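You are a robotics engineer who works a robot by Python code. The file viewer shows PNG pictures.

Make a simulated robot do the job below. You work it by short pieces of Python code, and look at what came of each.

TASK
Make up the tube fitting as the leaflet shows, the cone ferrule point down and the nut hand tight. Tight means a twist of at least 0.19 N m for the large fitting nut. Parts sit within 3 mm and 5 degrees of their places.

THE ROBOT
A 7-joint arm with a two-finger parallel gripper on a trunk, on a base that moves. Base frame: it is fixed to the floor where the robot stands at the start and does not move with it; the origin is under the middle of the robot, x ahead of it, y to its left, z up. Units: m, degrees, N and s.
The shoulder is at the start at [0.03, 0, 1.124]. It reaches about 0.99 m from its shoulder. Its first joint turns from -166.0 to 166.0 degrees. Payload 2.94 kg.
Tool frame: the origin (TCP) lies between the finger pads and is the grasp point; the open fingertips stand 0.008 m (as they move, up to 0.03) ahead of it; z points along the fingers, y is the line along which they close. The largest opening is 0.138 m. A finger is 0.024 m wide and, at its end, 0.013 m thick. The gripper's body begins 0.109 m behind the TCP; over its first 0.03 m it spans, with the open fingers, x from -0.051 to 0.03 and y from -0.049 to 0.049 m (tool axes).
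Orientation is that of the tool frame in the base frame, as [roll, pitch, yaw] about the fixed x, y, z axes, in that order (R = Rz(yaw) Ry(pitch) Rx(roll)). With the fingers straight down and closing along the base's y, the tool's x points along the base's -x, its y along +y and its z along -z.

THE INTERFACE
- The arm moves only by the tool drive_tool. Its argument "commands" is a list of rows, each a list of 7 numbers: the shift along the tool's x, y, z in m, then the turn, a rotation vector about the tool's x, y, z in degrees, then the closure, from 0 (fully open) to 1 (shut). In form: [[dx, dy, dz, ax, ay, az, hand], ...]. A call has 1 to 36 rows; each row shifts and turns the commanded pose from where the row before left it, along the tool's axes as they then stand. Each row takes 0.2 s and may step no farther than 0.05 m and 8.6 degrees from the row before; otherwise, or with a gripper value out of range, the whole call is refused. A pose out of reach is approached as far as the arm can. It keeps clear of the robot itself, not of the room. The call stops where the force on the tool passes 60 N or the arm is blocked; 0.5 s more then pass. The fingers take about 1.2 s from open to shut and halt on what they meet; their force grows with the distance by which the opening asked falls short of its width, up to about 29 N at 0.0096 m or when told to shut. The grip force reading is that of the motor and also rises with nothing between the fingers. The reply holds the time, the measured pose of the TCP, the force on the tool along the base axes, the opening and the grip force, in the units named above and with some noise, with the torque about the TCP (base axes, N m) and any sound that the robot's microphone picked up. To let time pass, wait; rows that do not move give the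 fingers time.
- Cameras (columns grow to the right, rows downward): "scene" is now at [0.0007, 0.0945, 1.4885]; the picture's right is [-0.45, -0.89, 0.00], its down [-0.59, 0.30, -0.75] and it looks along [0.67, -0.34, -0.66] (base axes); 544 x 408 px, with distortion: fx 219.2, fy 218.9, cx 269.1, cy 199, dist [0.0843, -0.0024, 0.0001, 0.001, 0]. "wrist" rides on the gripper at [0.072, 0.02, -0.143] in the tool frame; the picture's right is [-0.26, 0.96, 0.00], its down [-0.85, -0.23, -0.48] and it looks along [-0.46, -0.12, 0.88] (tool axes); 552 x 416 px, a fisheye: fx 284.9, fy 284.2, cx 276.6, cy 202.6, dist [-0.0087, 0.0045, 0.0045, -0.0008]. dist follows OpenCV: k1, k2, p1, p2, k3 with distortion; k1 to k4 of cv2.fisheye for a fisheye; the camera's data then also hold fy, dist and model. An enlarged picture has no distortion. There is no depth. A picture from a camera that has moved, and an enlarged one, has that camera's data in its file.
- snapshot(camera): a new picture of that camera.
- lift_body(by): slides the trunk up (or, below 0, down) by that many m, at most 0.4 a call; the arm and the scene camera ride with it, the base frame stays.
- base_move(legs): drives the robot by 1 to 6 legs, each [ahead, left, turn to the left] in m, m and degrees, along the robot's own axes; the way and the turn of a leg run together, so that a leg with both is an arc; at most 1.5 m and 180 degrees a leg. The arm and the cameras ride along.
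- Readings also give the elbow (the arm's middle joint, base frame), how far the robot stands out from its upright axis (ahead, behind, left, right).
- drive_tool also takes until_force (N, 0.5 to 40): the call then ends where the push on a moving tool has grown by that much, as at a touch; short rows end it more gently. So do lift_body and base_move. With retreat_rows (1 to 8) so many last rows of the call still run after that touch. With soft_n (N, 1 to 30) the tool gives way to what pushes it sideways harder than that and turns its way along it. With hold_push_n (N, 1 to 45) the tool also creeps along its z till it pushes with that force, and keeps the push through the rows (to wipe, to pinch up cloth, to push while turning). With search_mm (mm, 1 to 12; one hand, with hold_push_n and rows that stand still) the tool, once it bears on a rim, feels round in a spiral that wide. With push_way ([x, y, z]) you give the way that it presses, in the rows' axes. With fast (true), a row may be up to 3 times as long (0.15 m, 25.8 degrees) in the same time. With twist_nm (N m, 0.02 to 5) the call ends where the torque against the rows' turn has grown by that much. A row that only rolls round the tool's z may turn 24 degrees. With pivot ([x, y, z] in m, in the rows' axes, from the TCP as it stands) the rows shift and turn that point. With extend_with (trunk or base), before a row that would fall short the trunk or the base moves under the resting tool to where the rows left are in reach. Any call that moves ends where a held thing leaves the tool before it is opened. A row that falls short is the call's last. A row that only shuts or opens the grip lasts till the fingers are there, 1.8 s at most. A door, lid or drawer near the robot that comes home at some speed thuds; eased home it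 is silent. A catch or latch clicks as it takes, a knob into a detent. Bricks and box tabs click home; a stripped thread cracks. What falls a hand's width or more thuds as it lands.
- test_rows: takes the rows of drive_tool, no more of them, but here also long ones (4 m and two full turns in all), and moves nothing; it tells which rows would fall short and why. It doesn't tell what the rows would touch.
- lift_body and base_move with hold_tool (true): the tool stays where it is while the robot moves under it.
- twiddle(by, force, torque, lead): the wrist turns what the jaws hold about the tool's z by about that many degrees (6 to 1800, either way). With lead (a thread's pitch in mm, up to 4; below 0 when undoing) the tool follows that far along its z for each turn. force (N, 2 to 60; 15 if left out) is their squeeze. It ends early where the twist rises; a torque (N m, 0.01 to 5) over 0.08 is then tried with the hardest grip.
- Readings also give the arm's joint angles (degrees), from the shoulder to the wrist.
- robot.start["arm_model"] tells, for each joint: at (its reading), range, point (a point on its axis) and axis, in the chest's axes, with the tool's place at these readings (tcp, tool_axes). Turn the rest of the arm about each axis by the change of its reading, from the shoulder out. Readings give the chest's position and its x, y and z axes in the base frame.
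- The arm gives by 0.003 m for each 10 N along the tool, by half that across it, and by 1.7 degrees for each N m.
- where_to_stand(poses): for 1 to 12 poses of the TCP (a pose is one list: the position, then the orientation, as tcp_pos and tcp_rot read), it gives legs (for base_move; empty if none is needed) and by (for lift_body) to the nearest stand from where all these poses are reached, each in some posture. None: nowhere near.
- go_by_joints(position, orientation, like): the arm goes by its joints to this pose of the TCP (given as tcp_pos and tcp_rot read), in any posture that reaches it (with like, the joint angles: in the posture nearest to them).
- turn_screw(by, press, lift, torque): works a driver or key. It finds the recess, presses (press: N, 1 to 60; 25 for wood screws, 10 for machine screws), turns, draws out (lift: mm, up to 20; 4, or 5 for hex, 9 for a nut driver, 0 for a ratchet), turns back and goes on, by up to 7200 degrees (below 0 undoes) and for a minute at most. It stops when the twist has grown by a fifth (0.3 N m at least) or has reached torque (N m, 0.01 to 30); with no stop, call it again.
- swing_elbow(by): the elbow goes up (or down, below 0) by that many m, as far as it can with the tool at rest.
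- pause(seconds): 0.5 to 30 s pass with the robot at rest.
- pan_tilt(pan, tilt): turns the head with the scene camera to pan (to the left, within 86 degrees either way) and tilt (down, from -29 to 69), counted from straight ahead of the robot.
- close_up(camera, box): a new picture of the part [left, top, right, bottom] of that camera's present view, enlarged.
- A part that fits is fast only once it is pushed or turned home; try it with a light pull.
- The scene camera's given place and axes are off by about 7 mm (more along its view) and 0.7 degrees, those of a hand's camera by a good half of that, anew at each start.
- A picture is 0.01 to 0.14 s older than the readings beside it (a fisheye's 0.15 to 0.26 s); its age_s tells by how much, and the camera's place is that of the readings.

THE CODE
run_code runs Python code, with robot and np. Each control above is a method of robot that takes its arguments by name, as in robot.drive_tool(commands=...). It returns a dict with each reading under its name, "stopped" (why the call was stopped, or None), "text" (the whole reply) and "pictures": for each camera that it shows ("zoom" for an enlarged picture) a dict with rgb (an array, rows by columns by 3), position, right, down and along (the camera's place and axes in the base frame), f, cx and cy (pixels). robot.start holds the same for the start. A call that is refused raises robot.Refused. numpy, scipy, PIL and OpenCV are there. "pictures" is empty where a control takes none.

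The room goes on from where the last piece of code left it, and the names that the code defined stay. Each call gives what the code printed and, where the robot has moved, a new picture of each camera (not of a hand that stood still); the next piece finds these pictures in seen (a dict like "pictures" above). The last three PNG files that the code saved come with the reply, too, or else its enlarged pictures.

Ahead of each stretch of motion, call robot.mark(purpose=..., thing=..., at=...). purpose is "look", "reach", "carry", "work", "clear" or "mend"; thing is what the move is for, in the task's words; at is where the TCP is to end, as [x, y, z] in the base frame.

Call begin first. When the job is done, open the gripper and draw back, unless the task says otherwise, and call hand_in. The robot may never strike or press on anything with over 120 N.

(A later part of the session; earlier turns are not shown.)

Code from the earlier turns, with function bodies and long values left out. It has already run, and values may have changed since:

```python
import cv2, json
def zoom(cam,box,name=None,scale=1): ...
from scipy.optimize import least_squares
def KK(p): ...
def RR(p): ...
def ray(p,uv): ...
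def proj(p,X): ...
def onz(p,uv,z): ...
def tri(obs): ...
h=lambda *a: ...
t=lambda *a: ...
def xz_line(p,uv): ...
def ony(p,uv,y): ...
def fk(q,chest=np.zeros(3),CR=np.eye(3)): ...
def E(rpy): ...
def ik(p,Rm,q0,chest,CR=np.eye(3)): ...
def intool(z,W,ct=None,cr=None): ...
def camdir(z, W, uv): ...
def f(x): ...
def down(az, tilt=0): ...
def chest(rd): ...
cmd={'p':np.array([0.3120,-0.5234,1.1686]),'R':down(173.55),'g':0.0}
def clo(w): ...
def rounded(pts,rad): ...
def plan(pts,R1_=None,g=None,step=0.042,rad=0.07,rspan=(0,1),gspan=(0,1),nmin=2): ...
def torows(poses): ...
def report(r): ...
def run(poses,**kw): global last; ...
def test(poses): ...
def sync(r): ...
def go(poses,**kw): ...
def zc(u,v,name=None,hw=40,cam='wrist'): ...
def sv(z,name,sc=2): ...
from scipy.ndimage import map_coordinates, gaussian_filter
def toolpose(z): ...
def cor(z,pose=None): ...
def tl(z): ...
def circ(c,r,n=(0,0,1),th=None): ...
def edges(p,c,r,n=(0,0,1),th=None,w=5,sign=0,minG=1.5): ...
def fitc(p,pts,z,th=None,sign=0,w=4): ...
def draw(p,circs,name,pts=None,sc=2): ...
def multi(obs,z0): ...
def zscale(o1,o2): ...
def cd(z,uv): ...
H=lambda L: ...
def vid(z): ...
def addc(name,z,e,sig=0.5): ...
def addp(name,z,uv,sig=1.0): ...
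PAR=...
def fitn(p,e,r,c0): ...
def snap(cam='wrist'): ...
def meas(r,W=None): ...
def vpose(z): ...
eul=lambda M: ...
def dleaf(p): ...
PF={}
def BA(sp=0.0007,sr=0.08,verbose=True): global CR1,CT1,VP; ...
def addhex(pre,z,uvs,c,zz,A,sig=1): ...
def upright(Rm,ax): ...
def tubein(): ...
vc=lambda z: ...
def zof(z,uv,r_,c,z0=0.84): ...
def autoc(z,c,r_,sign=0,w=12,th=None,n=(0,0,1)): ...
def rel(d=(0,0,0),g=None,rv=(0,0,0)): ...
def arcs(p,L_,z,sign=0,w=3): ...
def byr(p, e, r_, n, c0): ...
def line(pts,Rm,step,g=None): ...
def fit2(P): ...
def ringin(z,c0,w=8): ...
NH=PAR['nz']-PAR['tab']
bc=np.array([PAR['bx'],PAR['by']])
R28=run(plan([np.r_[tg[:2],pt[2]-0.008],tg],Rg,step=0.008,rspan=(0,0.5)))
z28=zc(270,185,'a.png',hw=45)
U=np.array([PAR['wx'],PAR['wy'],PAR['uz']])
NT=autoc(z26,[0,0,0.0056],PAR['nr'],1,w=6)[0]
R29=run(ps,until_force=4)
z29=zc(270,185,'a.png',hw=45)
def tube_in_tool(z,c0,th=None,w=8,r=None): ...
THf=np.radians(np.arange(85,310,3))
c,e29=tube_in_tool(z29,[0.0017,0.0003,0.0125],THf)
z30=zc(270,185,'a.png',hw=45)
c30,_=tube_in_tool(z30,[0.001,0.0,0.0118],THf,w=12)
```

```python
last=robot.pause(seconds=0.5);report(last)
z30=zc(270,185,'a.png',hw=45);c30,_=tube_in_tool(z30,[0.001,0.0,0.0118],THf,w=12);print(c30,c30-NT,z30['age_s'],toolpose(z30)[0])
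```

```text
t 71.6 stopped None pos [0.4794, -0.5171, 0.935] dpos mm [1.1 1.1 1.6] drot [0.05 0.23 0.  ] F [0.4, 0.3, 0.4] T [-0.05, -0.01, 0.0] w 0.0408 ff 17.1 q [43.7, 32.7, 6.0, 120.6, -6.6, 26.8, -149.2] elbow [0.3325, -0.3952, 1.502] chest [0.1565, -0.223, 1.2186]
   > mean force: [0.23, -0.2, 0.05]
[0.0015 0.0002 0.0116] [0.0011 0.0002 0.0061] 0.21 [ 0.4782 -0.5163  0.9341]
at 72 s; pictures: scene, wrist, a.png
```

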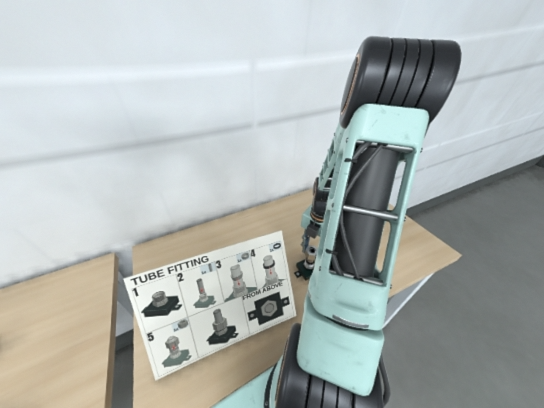

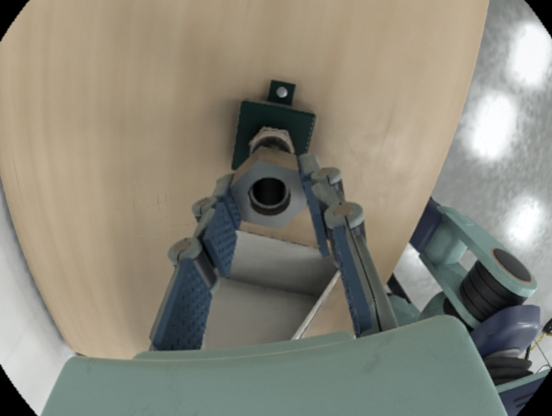

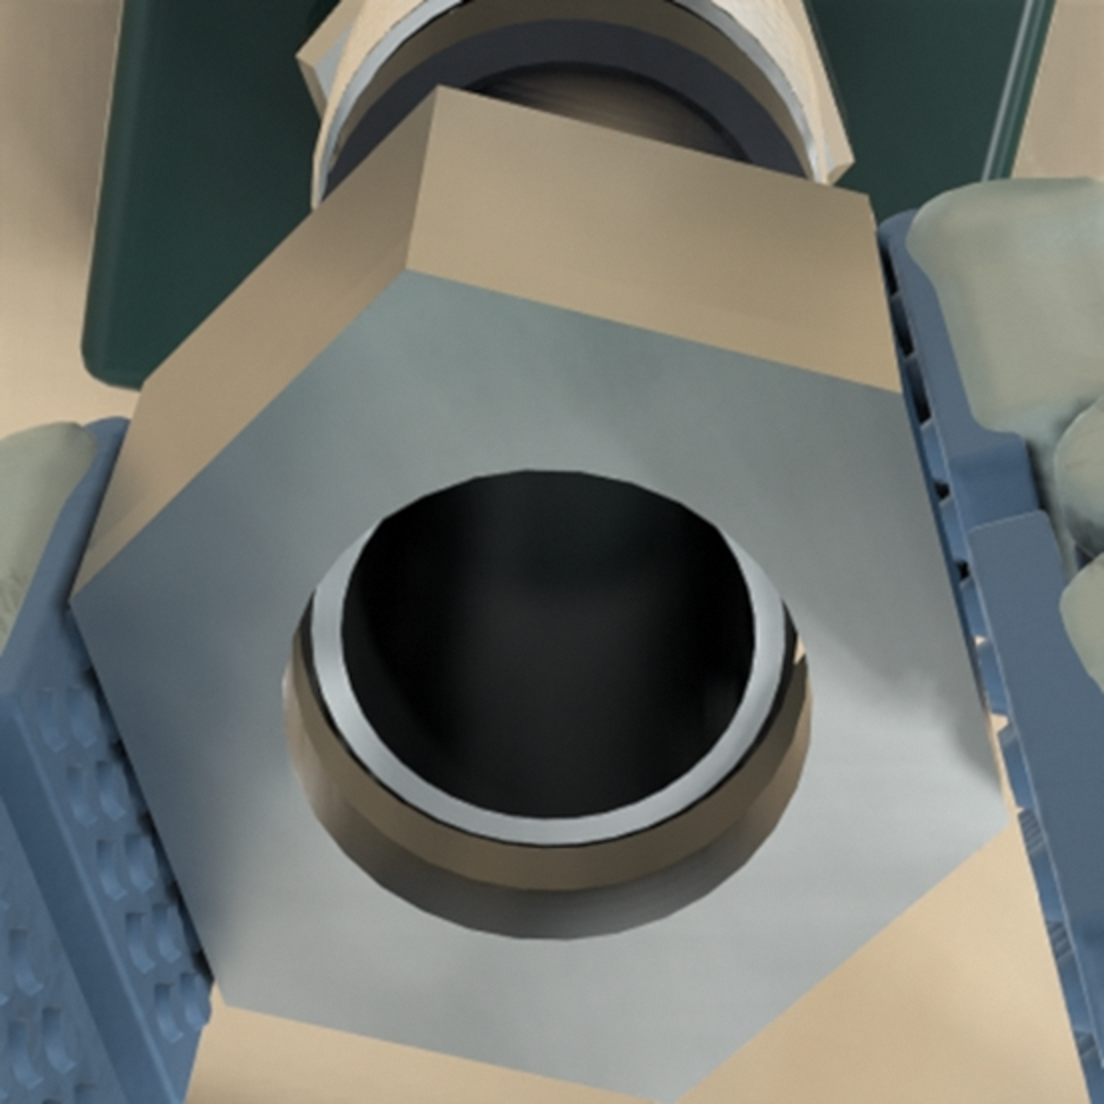

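```python
robot.mark(purpose='carry',thing='fitting nut',at=[0.4786,-0.519,0.888])
R31=run([rel()]*6,hold_push_n=5,search_mm=2.5)
z31=zc(270,195,'a.png',hw=70);zs31=zoom('scene',[275,235,345,290],'c.png',2);print(toolpose(z31)[0],eul(meas(R31)[1]))
```

```text
t 82.3 stopped stopped in row 6: it sank and bears again, or is held from two sides; the commanded pose is now the measured one pos [0.4761, -0.5169, 0.9054] dpos mm [ -2.2   1.3 -28. ] drot [0.03 0.   0.01] F [0.9, -0.8, 0.5] T [-0.01, 0.0, -0.02] w 0.0408 ff 18.0 q [43.7, 36.9, 5.6, 120.4, -8.1, 22.7, -148.1] elbow [0.3466, -0.4092, 1.4875] chest [0.1571, -0.2229, 1.2181]
   > mean force: [0.42, -0.08, 1.87]
   > joints allow a turn about the tool's z of: [360.0, -70.0]
   > the tool went since the first touch: [-0.0025, 0.0003, -0.0301]
   > stopped in row 6: it sank and bears again, or is held from two sides; the commanded pose is now the measured one
[ 0.4753 -0.5186  0.9047] [-179.68   -0.14  -70.05]
at 82 s; pictures: scene, wrist, a.png, c.png
```

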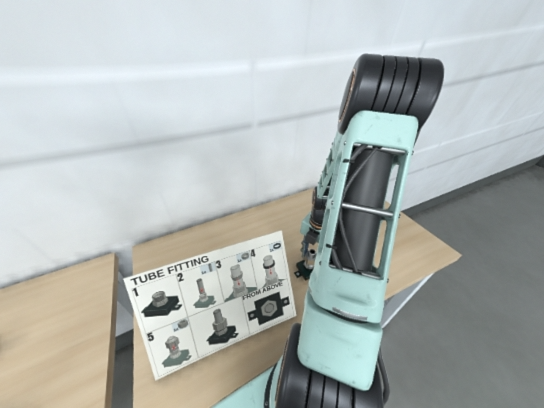

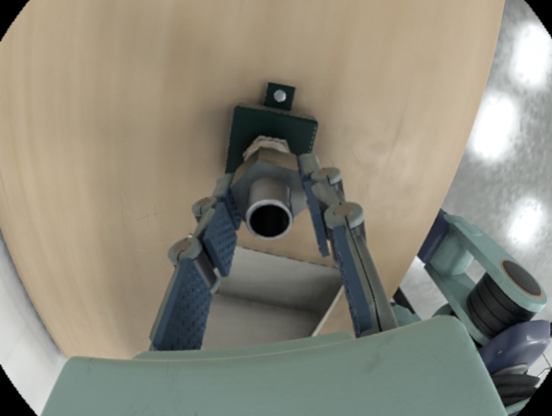

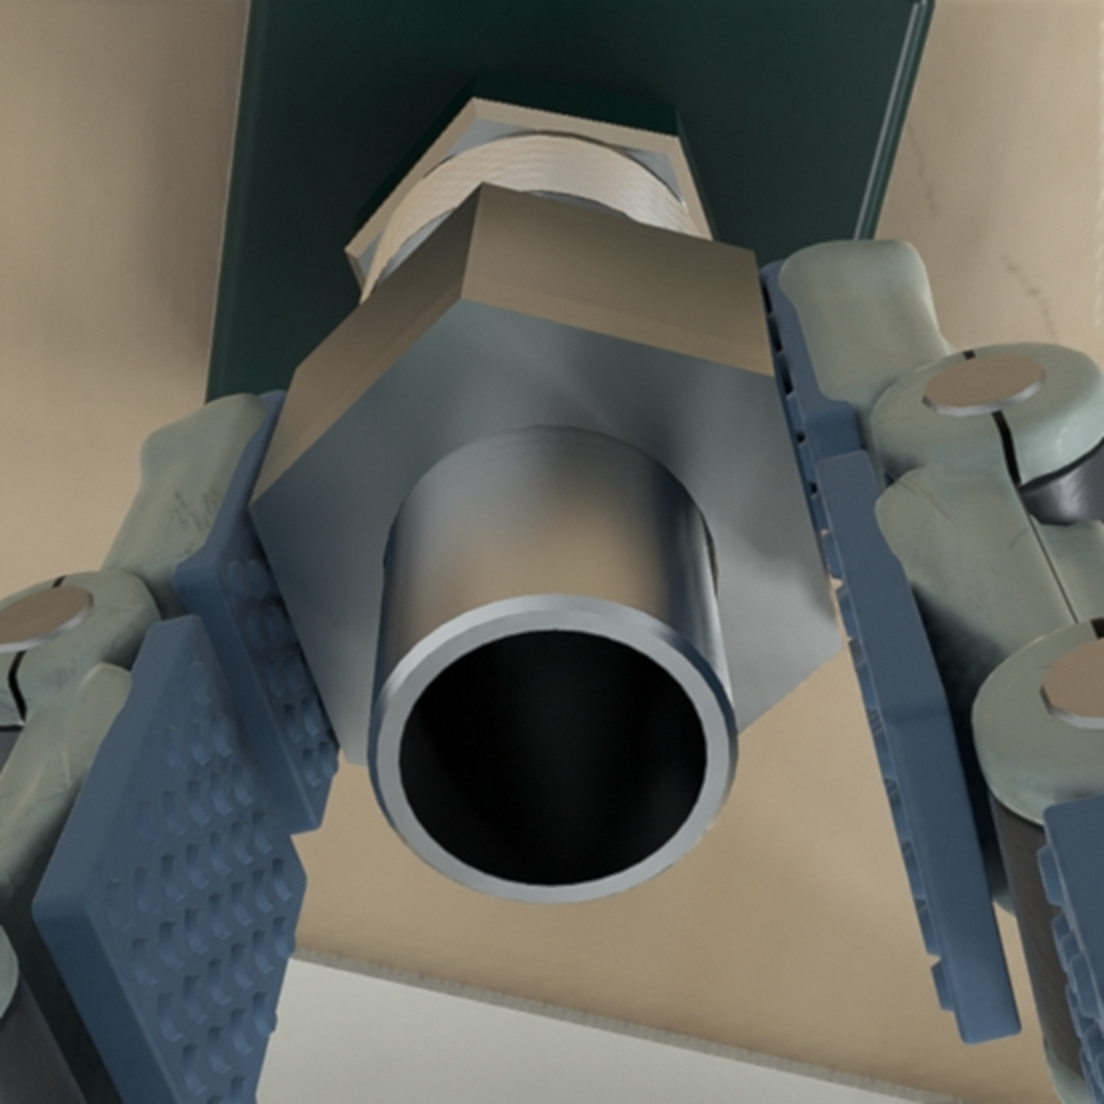

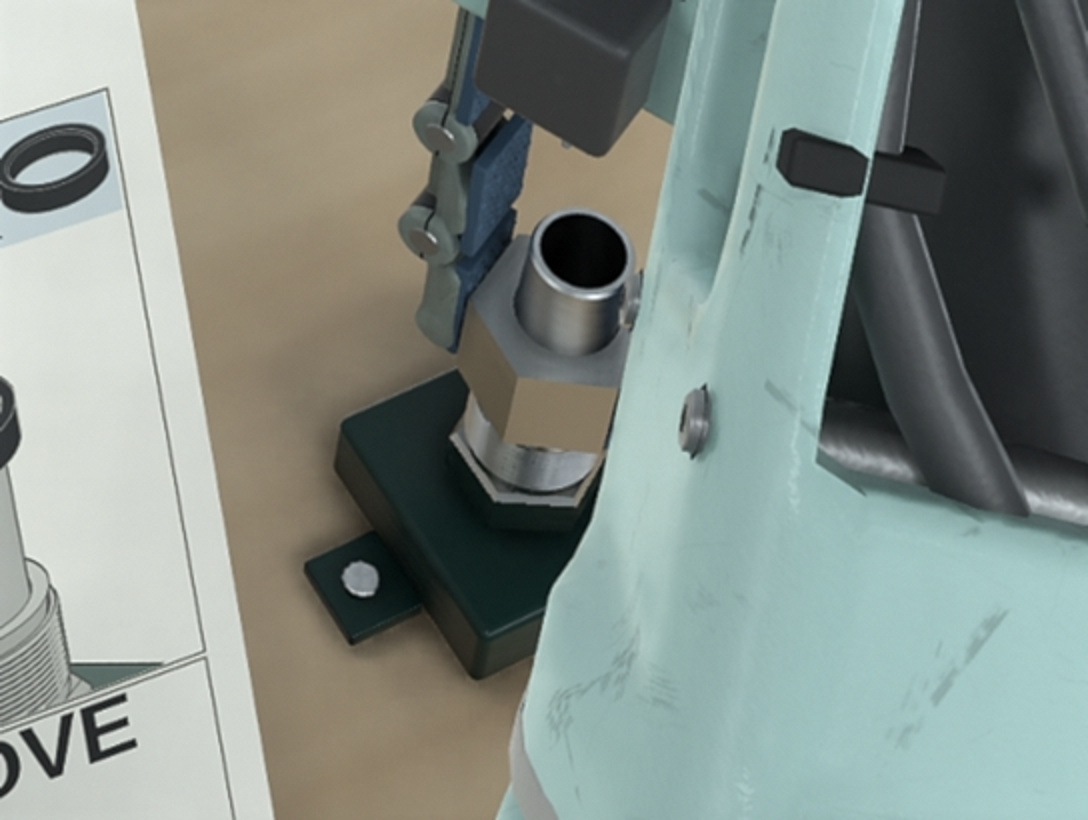

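```python
z31_s=zc(280,96,'b.png')
addhex('hex',z31,[(473,97),(344,251),(678,136)],bc,0.835,PAR['hA'],0.7)
def blob(z,u0,rad=45):
    g=cv2.cvtColor(z['rgb'],cv2.COLOR_RGB2GRAY);yy,xx=np.mgrid[:g.shape[0],:g.shape[1]];m_=(np.hypot(xx-u0[0],yy-u0[1])<rad)&(g>75)
    n_,lab,st,ce=cv2.connectedComponentsWithStats(m_.astype(np.uint8));i=lab[int(u0[1]),int(u0[0])];return ce[i],np.sqrt(st[i,4]/np.pi)
u,rad=blob(z31_s,proj(cor(z31_s),PF['scrR'](PAR)),60);print(u*2,rad);addp('scrR',z31_s,u)
BA(verbose=False);pt,Rt=vpose(z31);B=np.array([PAR['bx'],PAR['by'],PAR['bz']]);print(pt,eul(Rt),B)
NB=NT+[0,0,NH];print('nut bottom rel rim',(pt+Rt@NB-B)*1000);c,_=tube_in_tool(z31,[0,0,-0.017],w=14);print(c,(pt+Rt@c-B)*1000)
```

```text
hex 5 -69 0.0205; hex 0 -7 0.0197; hex 4 -128 0.0215; 
[549.6696 576.2125] 38.7446696107059
[ 0.476  -0.5179  0.9039] [-179.76   -0.11  -70.05] [ 0.4787 -0.5193  0.8574]
nut bottom rel rim [-2.3518  0.98   12.9197]
[-0.0016 -0.     -0.0177] [-3.3222  2.9475 64.1165]
at 82 s; pictures: b.png
```

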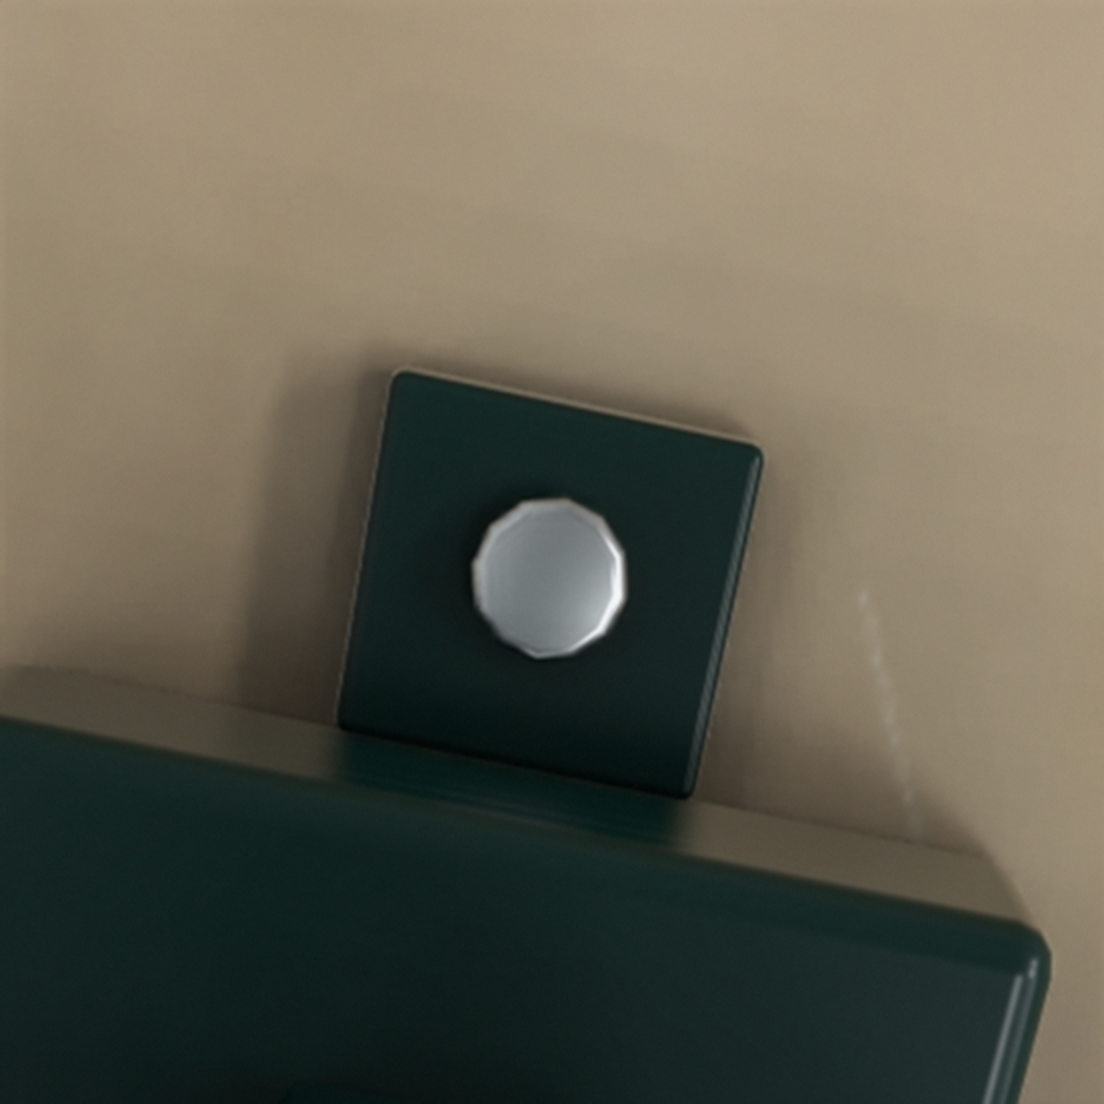

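```python
cmd['p'],cmd['R']=pt,Rt;Rg=down(290)
ps=line([B+[0,0,0.0135]-Rg@NB,B+[0,0,0.009]-Rg@NB,B-[0,0,0.010]-Rg@NB],Rg,[0.001,0.0015,0.0025])
robot.mark(purpose='carry',thing='fitting nut',at=[0.4786,-0.519,0.888])
R32=run(ps,until_force=4);print(len(ps))
z32=zc(270,195,'a.png',hw=70);zs32=zoom('scene',[275,235,345,290],'c.png',2);z32_s=zc(280,100);print(toolpose(z32)[0],eul(meas(R32)[1]))
```

```text
t 85.4 stopped stopped in row 13: the force on the tool changed by as much as was asked; the commanded pose now lies on the row's line, as far along as the tool got pos [0.4791, -0.5185, 0.8891] dpos mm [0.6 0.4 8.2] drot [-0.18 -0.38  0.  ] F [-0.2, -0.5, 0.2] T [-0.02, 0.04, 0.01] w 0.0408 ff 17.1 q [43.1, 39.6, 5.2, 119.5, -8.7, 21.0, -147.3] elbow [0.3564, -0.4182, 1.4763] chest [0.157, -0.2229, 1.2182]
   > joints allow a turn about the tool's z of: [360.0, -70.0]
   > stopped in row 13: the force on the tool changed by as much as was asked; the commanded pose now lies on the row's line, as far along as the tool got
14
[ 0.479  -0.5187  0.8891] [-179.71   -0.2   -70.03]
at 85 s; pictures: scene, wrist, a.png, c.png
```

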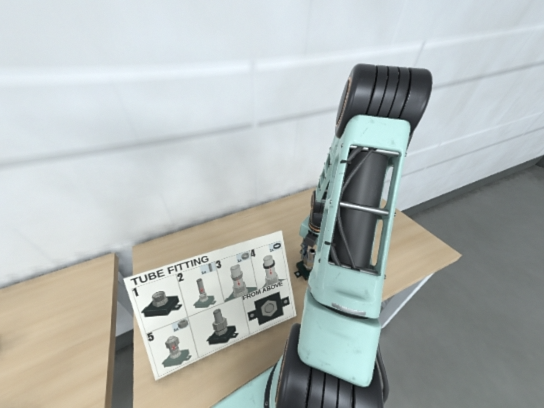

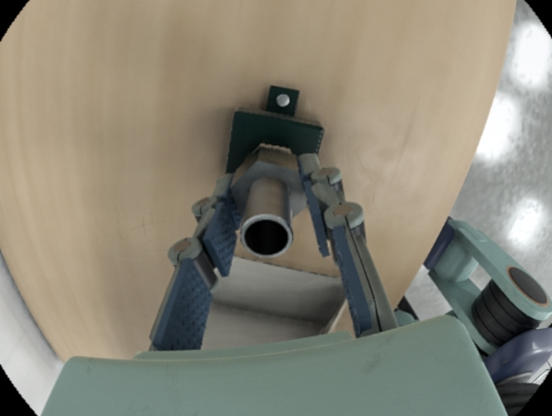

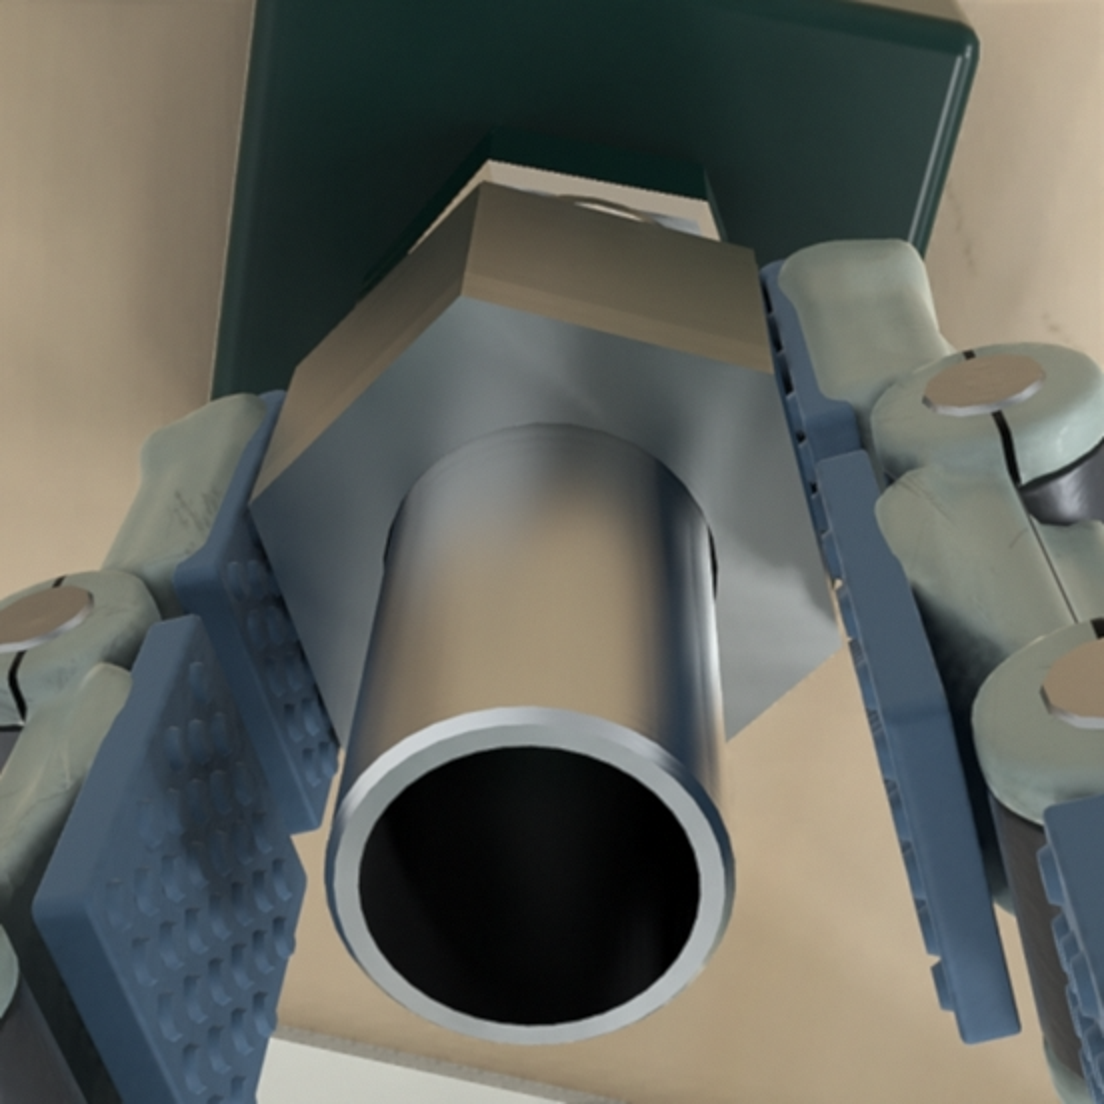

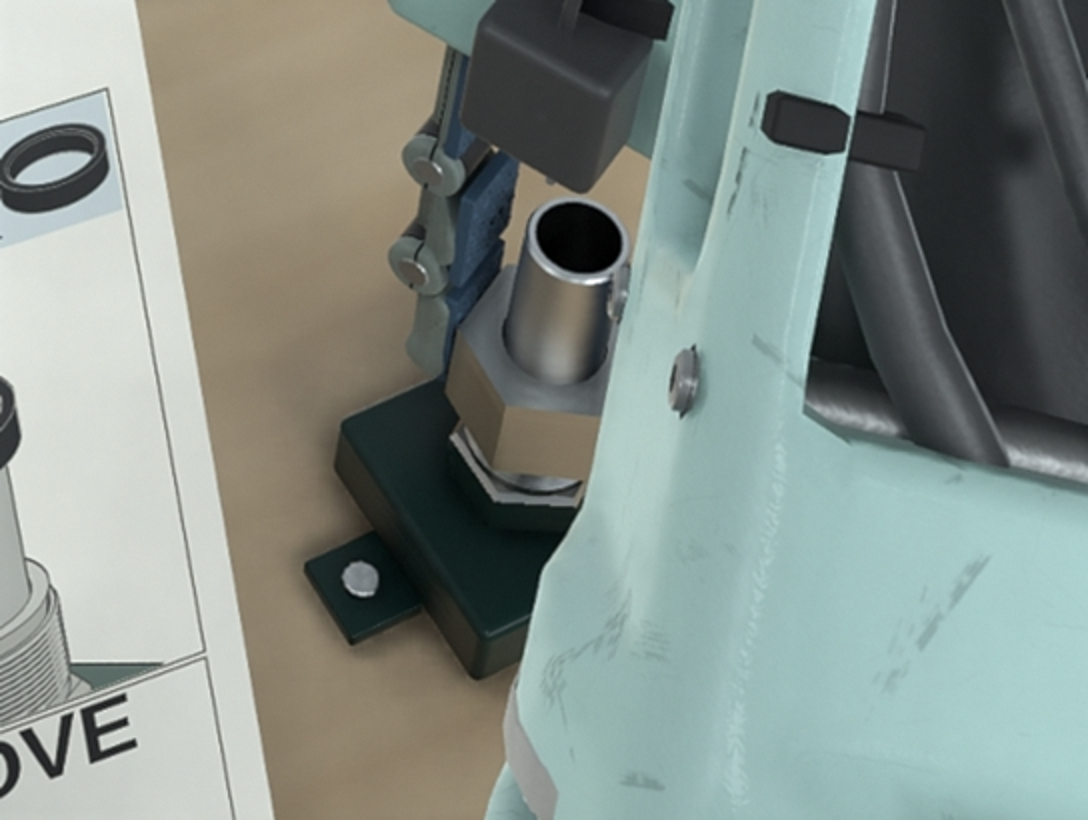

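```python
def state(c0,name=None):
    u=proj(tl(snap()),c0);z=zc(*u,name,hw=45);c,e=tube_in_tool(z,c0,w=22);return c
c32=state([0,0,-0.0325]);print('tube top in tool',c32,'tube over nut',NT[2]-c32[2])
cmd['R']=meas(R32)[1];cmd['p']=np.r_[B[:2],U[2]]-cmd['R']@c32
def roll(total,n,g=None,dz=0):
    return [rel((0,0,dz*(i+1)/n),g,(0,0,total*(i+1)/n)) for i in range(n)]
def clean(rows): return [[0.0 if abs(v)<1e-7 else v for v in r_] for r_ in rows]
_torows=torows
def torows(poses,_f=_torows): return clean(_f(poses))
ps=roll(180,9);test(ps)
robot.mark(purpose='work',thing='fitting nut',at=[0.4786,-0.519,0.880])
R33=go(ps,hold_push_n=4,twist_nm=0.15)
c33=state(c32-[0,0,0.001]);print('tube top in tool',c33,'tube over nut',NT[2]-c33[2])
z33=zc(270,195,'a.png',hw=70);zs33=zoom('scene',[250,190,370,290],'c.png',2);print(toolpose(z33)[0],eul(meas(R33)[1]))
```

```text
tube top in tool [ 0.0002 -0.0005 -0.0349] tube over nut 0.0403726563960003
every row is in reach
t 87.7 stopped None pos [0.4801, -0.5178, 0.8879] dpos mm [1.8 1.6 1.2] drot [-0.29  0.21 -0.37] F [1.2, -2.4, 2.4] T [-0.15, 0.19, 0.04] w 0.0408 ff 17.4 q [11.8, 44.6, -31.3, 119.5, 48.7, 28.8, -16.0] elbow [0.4354, -0.326, 1.4525] chest [0.157, -0.223, 1.2182]
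   > joints allow a turn about the tool's z of: [200.0, -250.0]
tube top in tool [-0.0007 -0.0001 -0.0358] tube over nut 0.041254152892764594
[ 0.4799 -0.5193  0.8879] [179.98   0.44 109.63]
at 88 s; pictures: scene, wrist, a.png, c.png
```

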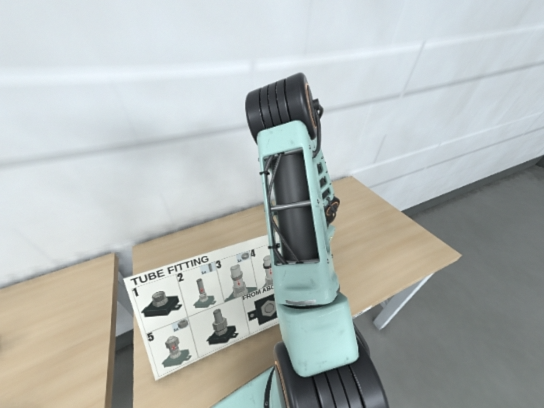

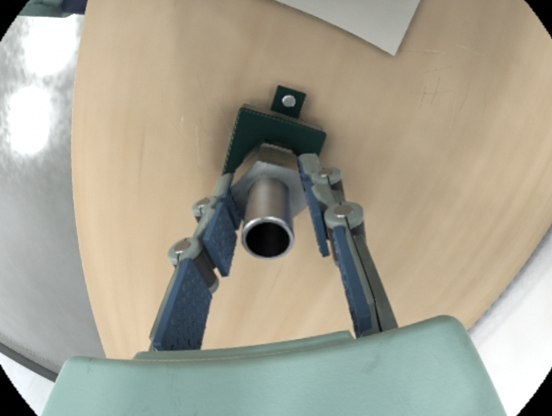

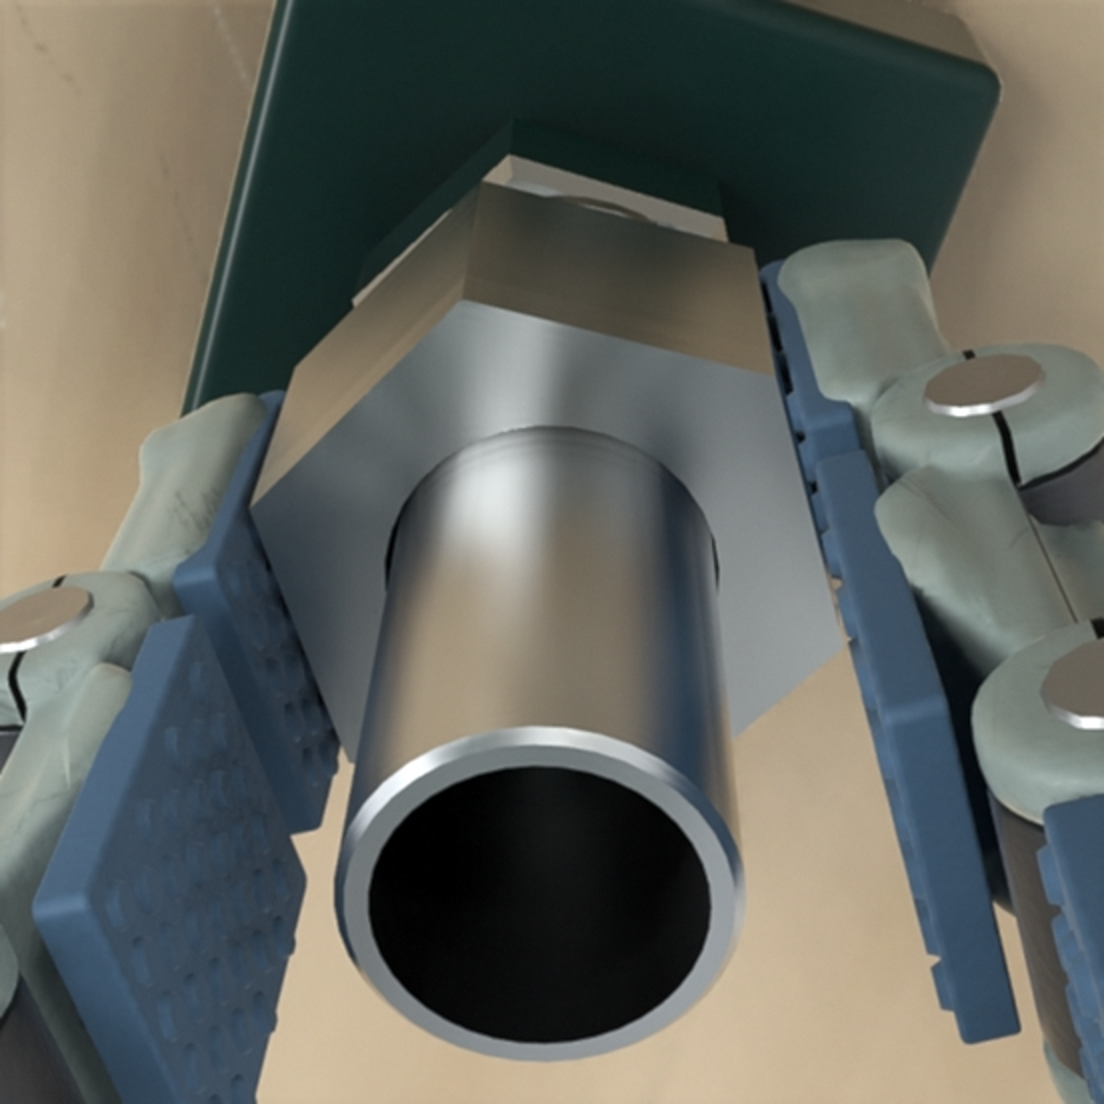

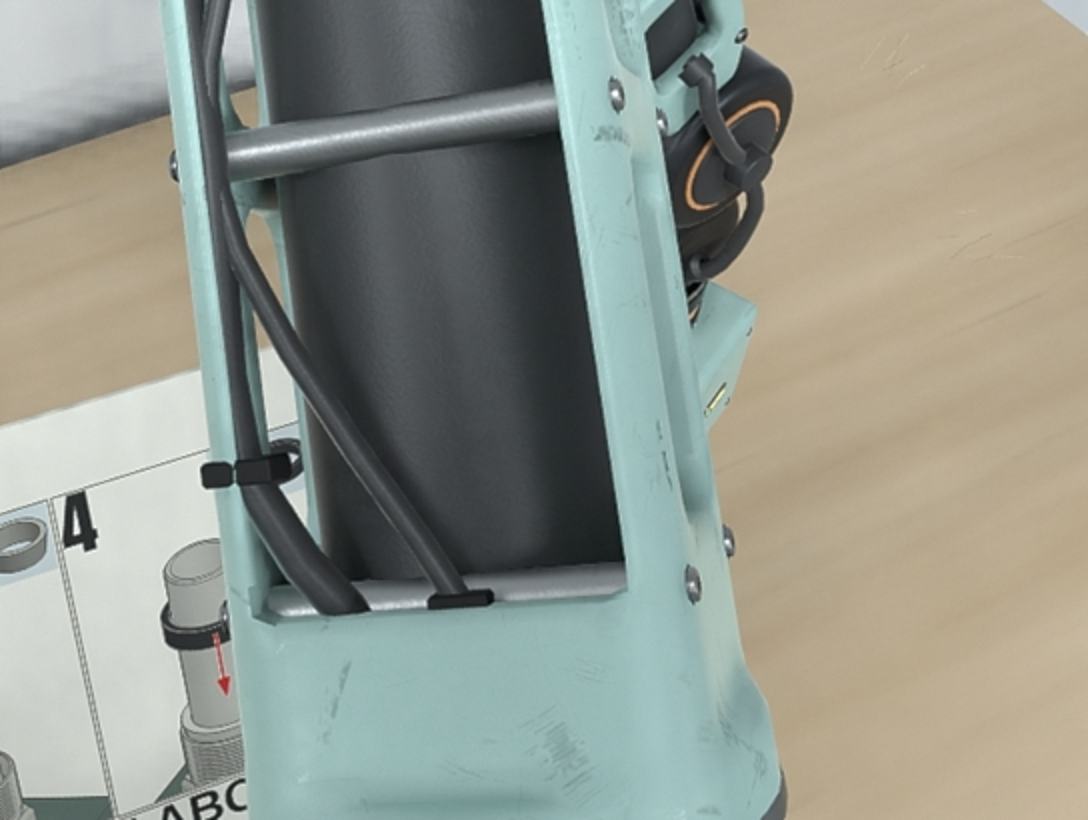

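```python
def nut_top(z,c0):
    # corners of the nut's top face in the tool frame, from its near edges
    p=tl(z);im=gaussian_filter(p['rgb'].astype(float),(0.7,0.7,0));x=np.r_[c0,0.]
    def corner(x,k): a=np.radians(30+60*k)+x[3];return x[:3]+PAR['nR']*np.array([np.cos(a),np.sin(a),0])
    return np.array([corner(x,k) for k in range(6)])
def regrip(back=180,w=0.0365):
    ps=[rel(g=clo(0.055))]+roll(-back,int(np.ceil(back/23)),clo(0.055));ps.append((ps[-1][0],ps[-1][1],clo(w)))
    return go(ps)
cmd['p'],cmd['R']=meas(R33)
robot.mark(purpose='work',thing='fitting nut',at=[0.4786,-0.519,0.886])
R34=regrip();assert R34['stopped'] is None and 0.0395<R34['grip_width']<0.0425
c34=state(c33);z34=zc(270,195,'a.png',hw=70);print(c34,eul(meas(R34)[1]))
R35=go(roll(180,8),twist_nm=0.13)
c35=state(c33);z35=zc(270,195,'b.png',hw=70);print(c35,eul(meas(R35)[1]))
```

```text
t 91.0 stopped None pos [0.4791, -0.5182, 0.8859] dpos mm [-1.   0.6 -1.9] drot [0.44 0.08 0.67] F [0.0, -0.9, -0.4] T [0.0, -0.03, 0.02] w 0.0408 ff 11.9 q [45.1, 40.2, 7.7, 119.2, -13.8, 21.5, -143.0] elbow [0.3521, -0.4254, 1.4724] chest [0.157, -0.223, 1.2185]
   > joints allow a turn about the tool's z of: [360.0, -70.0]
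[ 0.0001 -0.0002 -0.037 ] [-179.98    0.02  -69.75]
t 93.1 stopped None pos [0.4794, -0.5187, 0.8869] dpos mm [-0.7  0.1 -0.9] drot [0.22 0.1  0.37] F [-0.6, -2.5, 0.2] T [0.01, 0.03, 0.02] w 0.0408 ff 12.0 q [12.6, 44.6, -30.3, 119.3, 47.6, 28.5, -15.5] elbow [0.4407, -0.3302, 1.453] chest [0.1572, -0.2234, 1.2181]
   > joints allow a turn about the tool's z of: [200.0, -250.0]
[-0.0005 -0.0002 -0.0377] [-180.      0.16  110.  ]
at 93 s; pictures: scene, wrist, a.png, b.png
```

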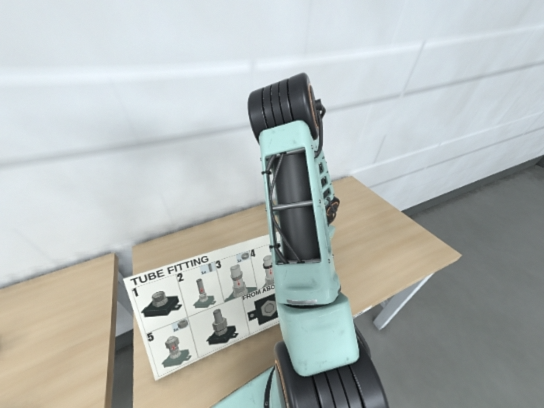

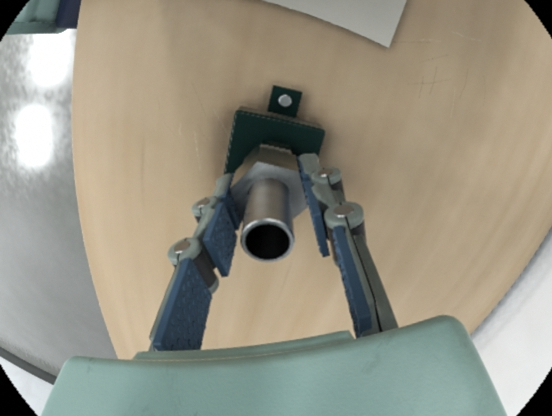

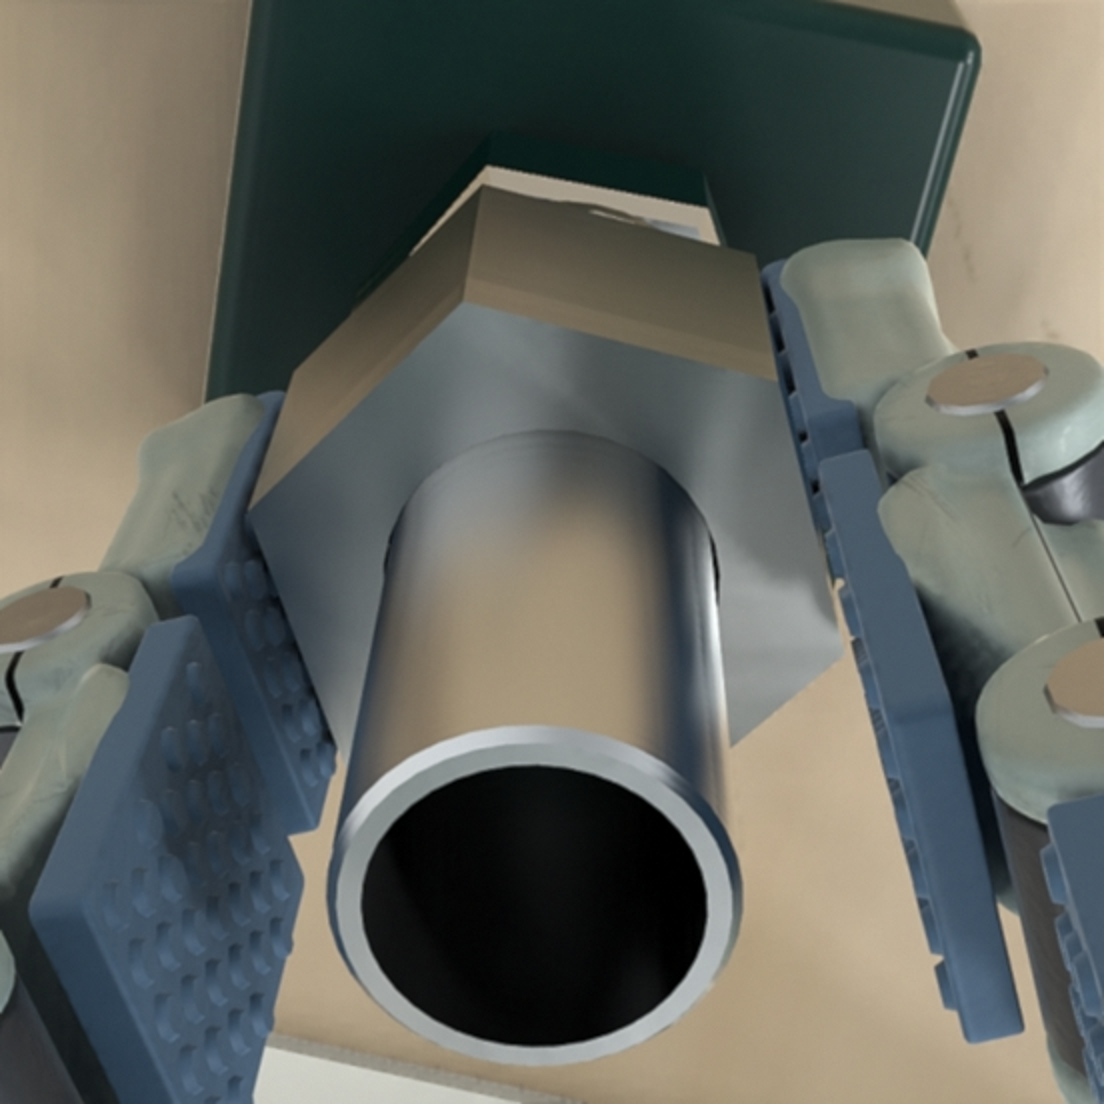

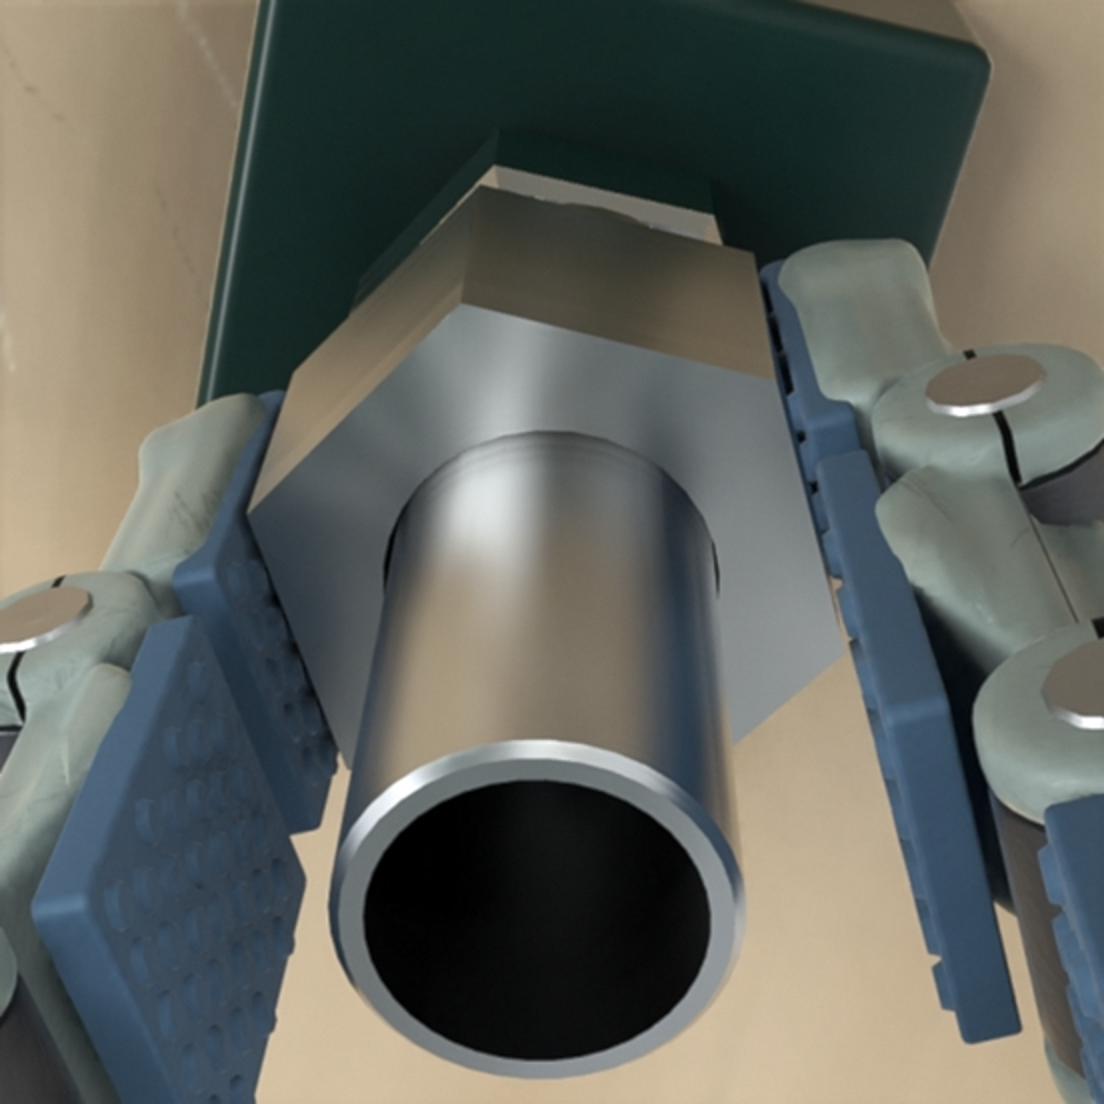

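```python
def nutfit(z,uvs):
    p=tl(z);ks=[-30,-90,30,90]
    def f(x): return np.concatenate([proj(p,x[:3]+PAR['nR']*np.array([np.cos(a),np.sin(a),0]))-h(*u) for u,a in zip(uvs,np.radians([0,-60,60,120])+x[3])])
    s=least_squares(f,[0,0,0.005,0],x_scale=1e-3);return s.x,np.abs(s.fun).max()
print(nutfit(z35,[(462,303),(248,514),(775,379),(846,655)]),nutfit(z32,[(463,296),(250,505),(773,373),(842,645)]))
robot.mark(purpose='work',thing='fitting nut',at=[0.4786,-0.519,0.885])
strokes=2
for i in range(4):
    ra=regrip()
    if ra['stopped'] or not 0.0395<ra['grip_width']<0.0425: break
    ca=state(c35)
    rb=go(roll(180,8),twist_nm=0.13);strokes+=1
    cb=state(ca-[0,0,0.0007]);print(strokes,ca,cb,eul(meas(rb)[1]))
    if rb['stopped'] or rb['torque'][2]>0.1: break
z36=zc(270,195,'b.png',hw=70)
```

```text
(array([ 0.0002, -0.0001,  0.0049, -0.0008]), np.float64(0.9864548322650535)) (array([ 0.0001, -0.0002,  0.0067,  0.0017]), np.float64(0.5808965394417669))
t 96.2 stopped None pos [0.4795, -0.5171, 0.886] dpos mm [-0.6  1.7 -1.8] drot [0.09 0.17 0.57] F [0.1, -0.7, 0.7] T [0.02, 0.03, 0.01] w 0.0415 ff 11.3 q [45.5, 40.0, 8.3, 119.5, -15.2, 21.2, -141.6] elbow [0.3484, -0.4254, 1.4697] chest [0.1571, -0.2229, 1.2179]
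   > joints allow a turn about the tool's z of: [360.0, -70.0]
t 98.4 stopped None pos [0.4793, -0.5191, 0.8854] dpos mm [-0.8 -0.3 -2.4] drot [ 0.   -0.18  0.07] F [2.3, -3.4, -0.2] T [-0.09, -0.15, 0.0] w 0.0407 ff 11.5 q [11.6, 44.9, -31.6, 119.6, 49.9, 28.8, -17.2] elbow [0.4418, -0.3262, 1.4501] chest [0.1574, -0.2234, 1.2178]
   > joints allow a turn about the tool's z of: [200.0, -250.0]
3 [ 0.0012 -0.0002 -0.037 ] [ 0.0001  0.0002 -0.0377] [179.82   0.52 109.69]
t 101.3 stopped None pos [0.4794, -0.5169, 0.8872] dpos mm [-0.7  1.9 -0.6] drot [0.18 0.2  0.67] F [-1.7, -0.4, -0.7] T [-0.03, 0.05, 0.06] w 0.041 ff 12.3 q [44.6, 40.1, 7.3, 119.5, -13.6, 21.1, -143.0] elbow [0.3504, -0.4232, 1.4719] chest [0.1569, -0.223, 1.2183]
   > joints allow a turn about the tool's z of: [360.0, -70.0]
t 103.3 stopped None pos [0.4799, -0.5199, 0.8862] dpos mm [-0.2 -1.1 -1.6] drot [-0.22 -0.16  0.17] F [-0.3, -4.9, -0.7] T [-0.08, -0.01, 0.0] w 0.0407 ff 11.2 q [12.2, 44.9, -30.8, 119.6, 49.2, 28.1, -16.6] elbow [0.441, -0.3278, 1.4524] chest [0.1557, -0.2227, 1.2195]
   > joints allow a turn about the tool's z of: [200.0, -250.0]
4 [ 0.0013  0.0005 -0.0373] [ 0.0005 -0.     -0.038 ] [179.91   0.65 109.71]
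t 106.9 stopped None pos [0.4786, -0.5172, 0.8873] dpos mm [-1.5  1.6 -0.5] drot [0.44 0.08 0.37] F [-2.6, 0.4, 0.3] T [0.03, 0.01, 0.0] w 0.0414 ff 11.7 q [45.9, 40.2, 8.6, 119.4, -14.9, 21.3, -141.9] elbow [0.3472, -0.4257, 1.4743] chest [0.1561, -0.223, 1.2187]
   > joints allow a turn about the tool's z of: [360.0, -70.0]
t 108.9 stopped None pos [0.4799, -0.5199, 0.8862] dpos mm [-0.2 -1.1 -1.6] drot [ 0.19 -0.12  0.07] F [1.5, -2.3, -0.1] T [-0.14, -0.01, 0.03] w 0.0408 ff 11.7 q [12.9, 44.7, -30.2, 119.3, 48.5, 28.3, -16.2] elbow [0.4406, -0.3319, 1.4527] chest [0.1565, -0.2233, 1.2189]
   > joints allow a turn about the tool's z of: [200.0, -250.0]
5 [ 0.0012 -0.0004 -0.0372] [ 0.0002  0.     -0.0378] [179.75   0.37 109.71]
t 112.1 stopped None pos [0.4793, -0.5168, 0.8871] dpos mm [-0.8  2.  -0.7] drot [0.19 0.2  0.37] F [-1.6, -1.7, 0.1] T [-0.06, 0.1, 0.05] w 0.0413 ff 11.4 q [45.4, 40.2, 8.3, 119.4, -15.4, 21.2, -141.2] elbow [0.349, -0.4259, 1.4715] chest [0.1562, -0.2231, 1.2187]
   > joints allow a turn about the tool's z of: [360.0, -70.0]
t 114.2 stopped None pos [0.4785, -0.5189, 0.8847] dpos mm [-1.6 -0.1 -3.1] drot [-0.09 -0.22 -0.23] F [0.9, -5.0, 0.5] T [-0.1, -0.04, 0.01] w 0.0409 ff 11.9 q [12.5, 44.6, -30.4, 119.7, 49.0, 27.9, -16.2] elbow [0.4405, -0.3296, 1.4518] chest [0.1558, -0.2229, 1.2195]
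   > joints allow a turn about the tool's z of: [200.0, -250.0]
6 [ 0.0008 -0.0002 -0.0372] [-0.0001  0.0001 -0.038 ] [179.8    0.66 109.4 ]
at 114 s; pictures: scene, wrist, b.png
```

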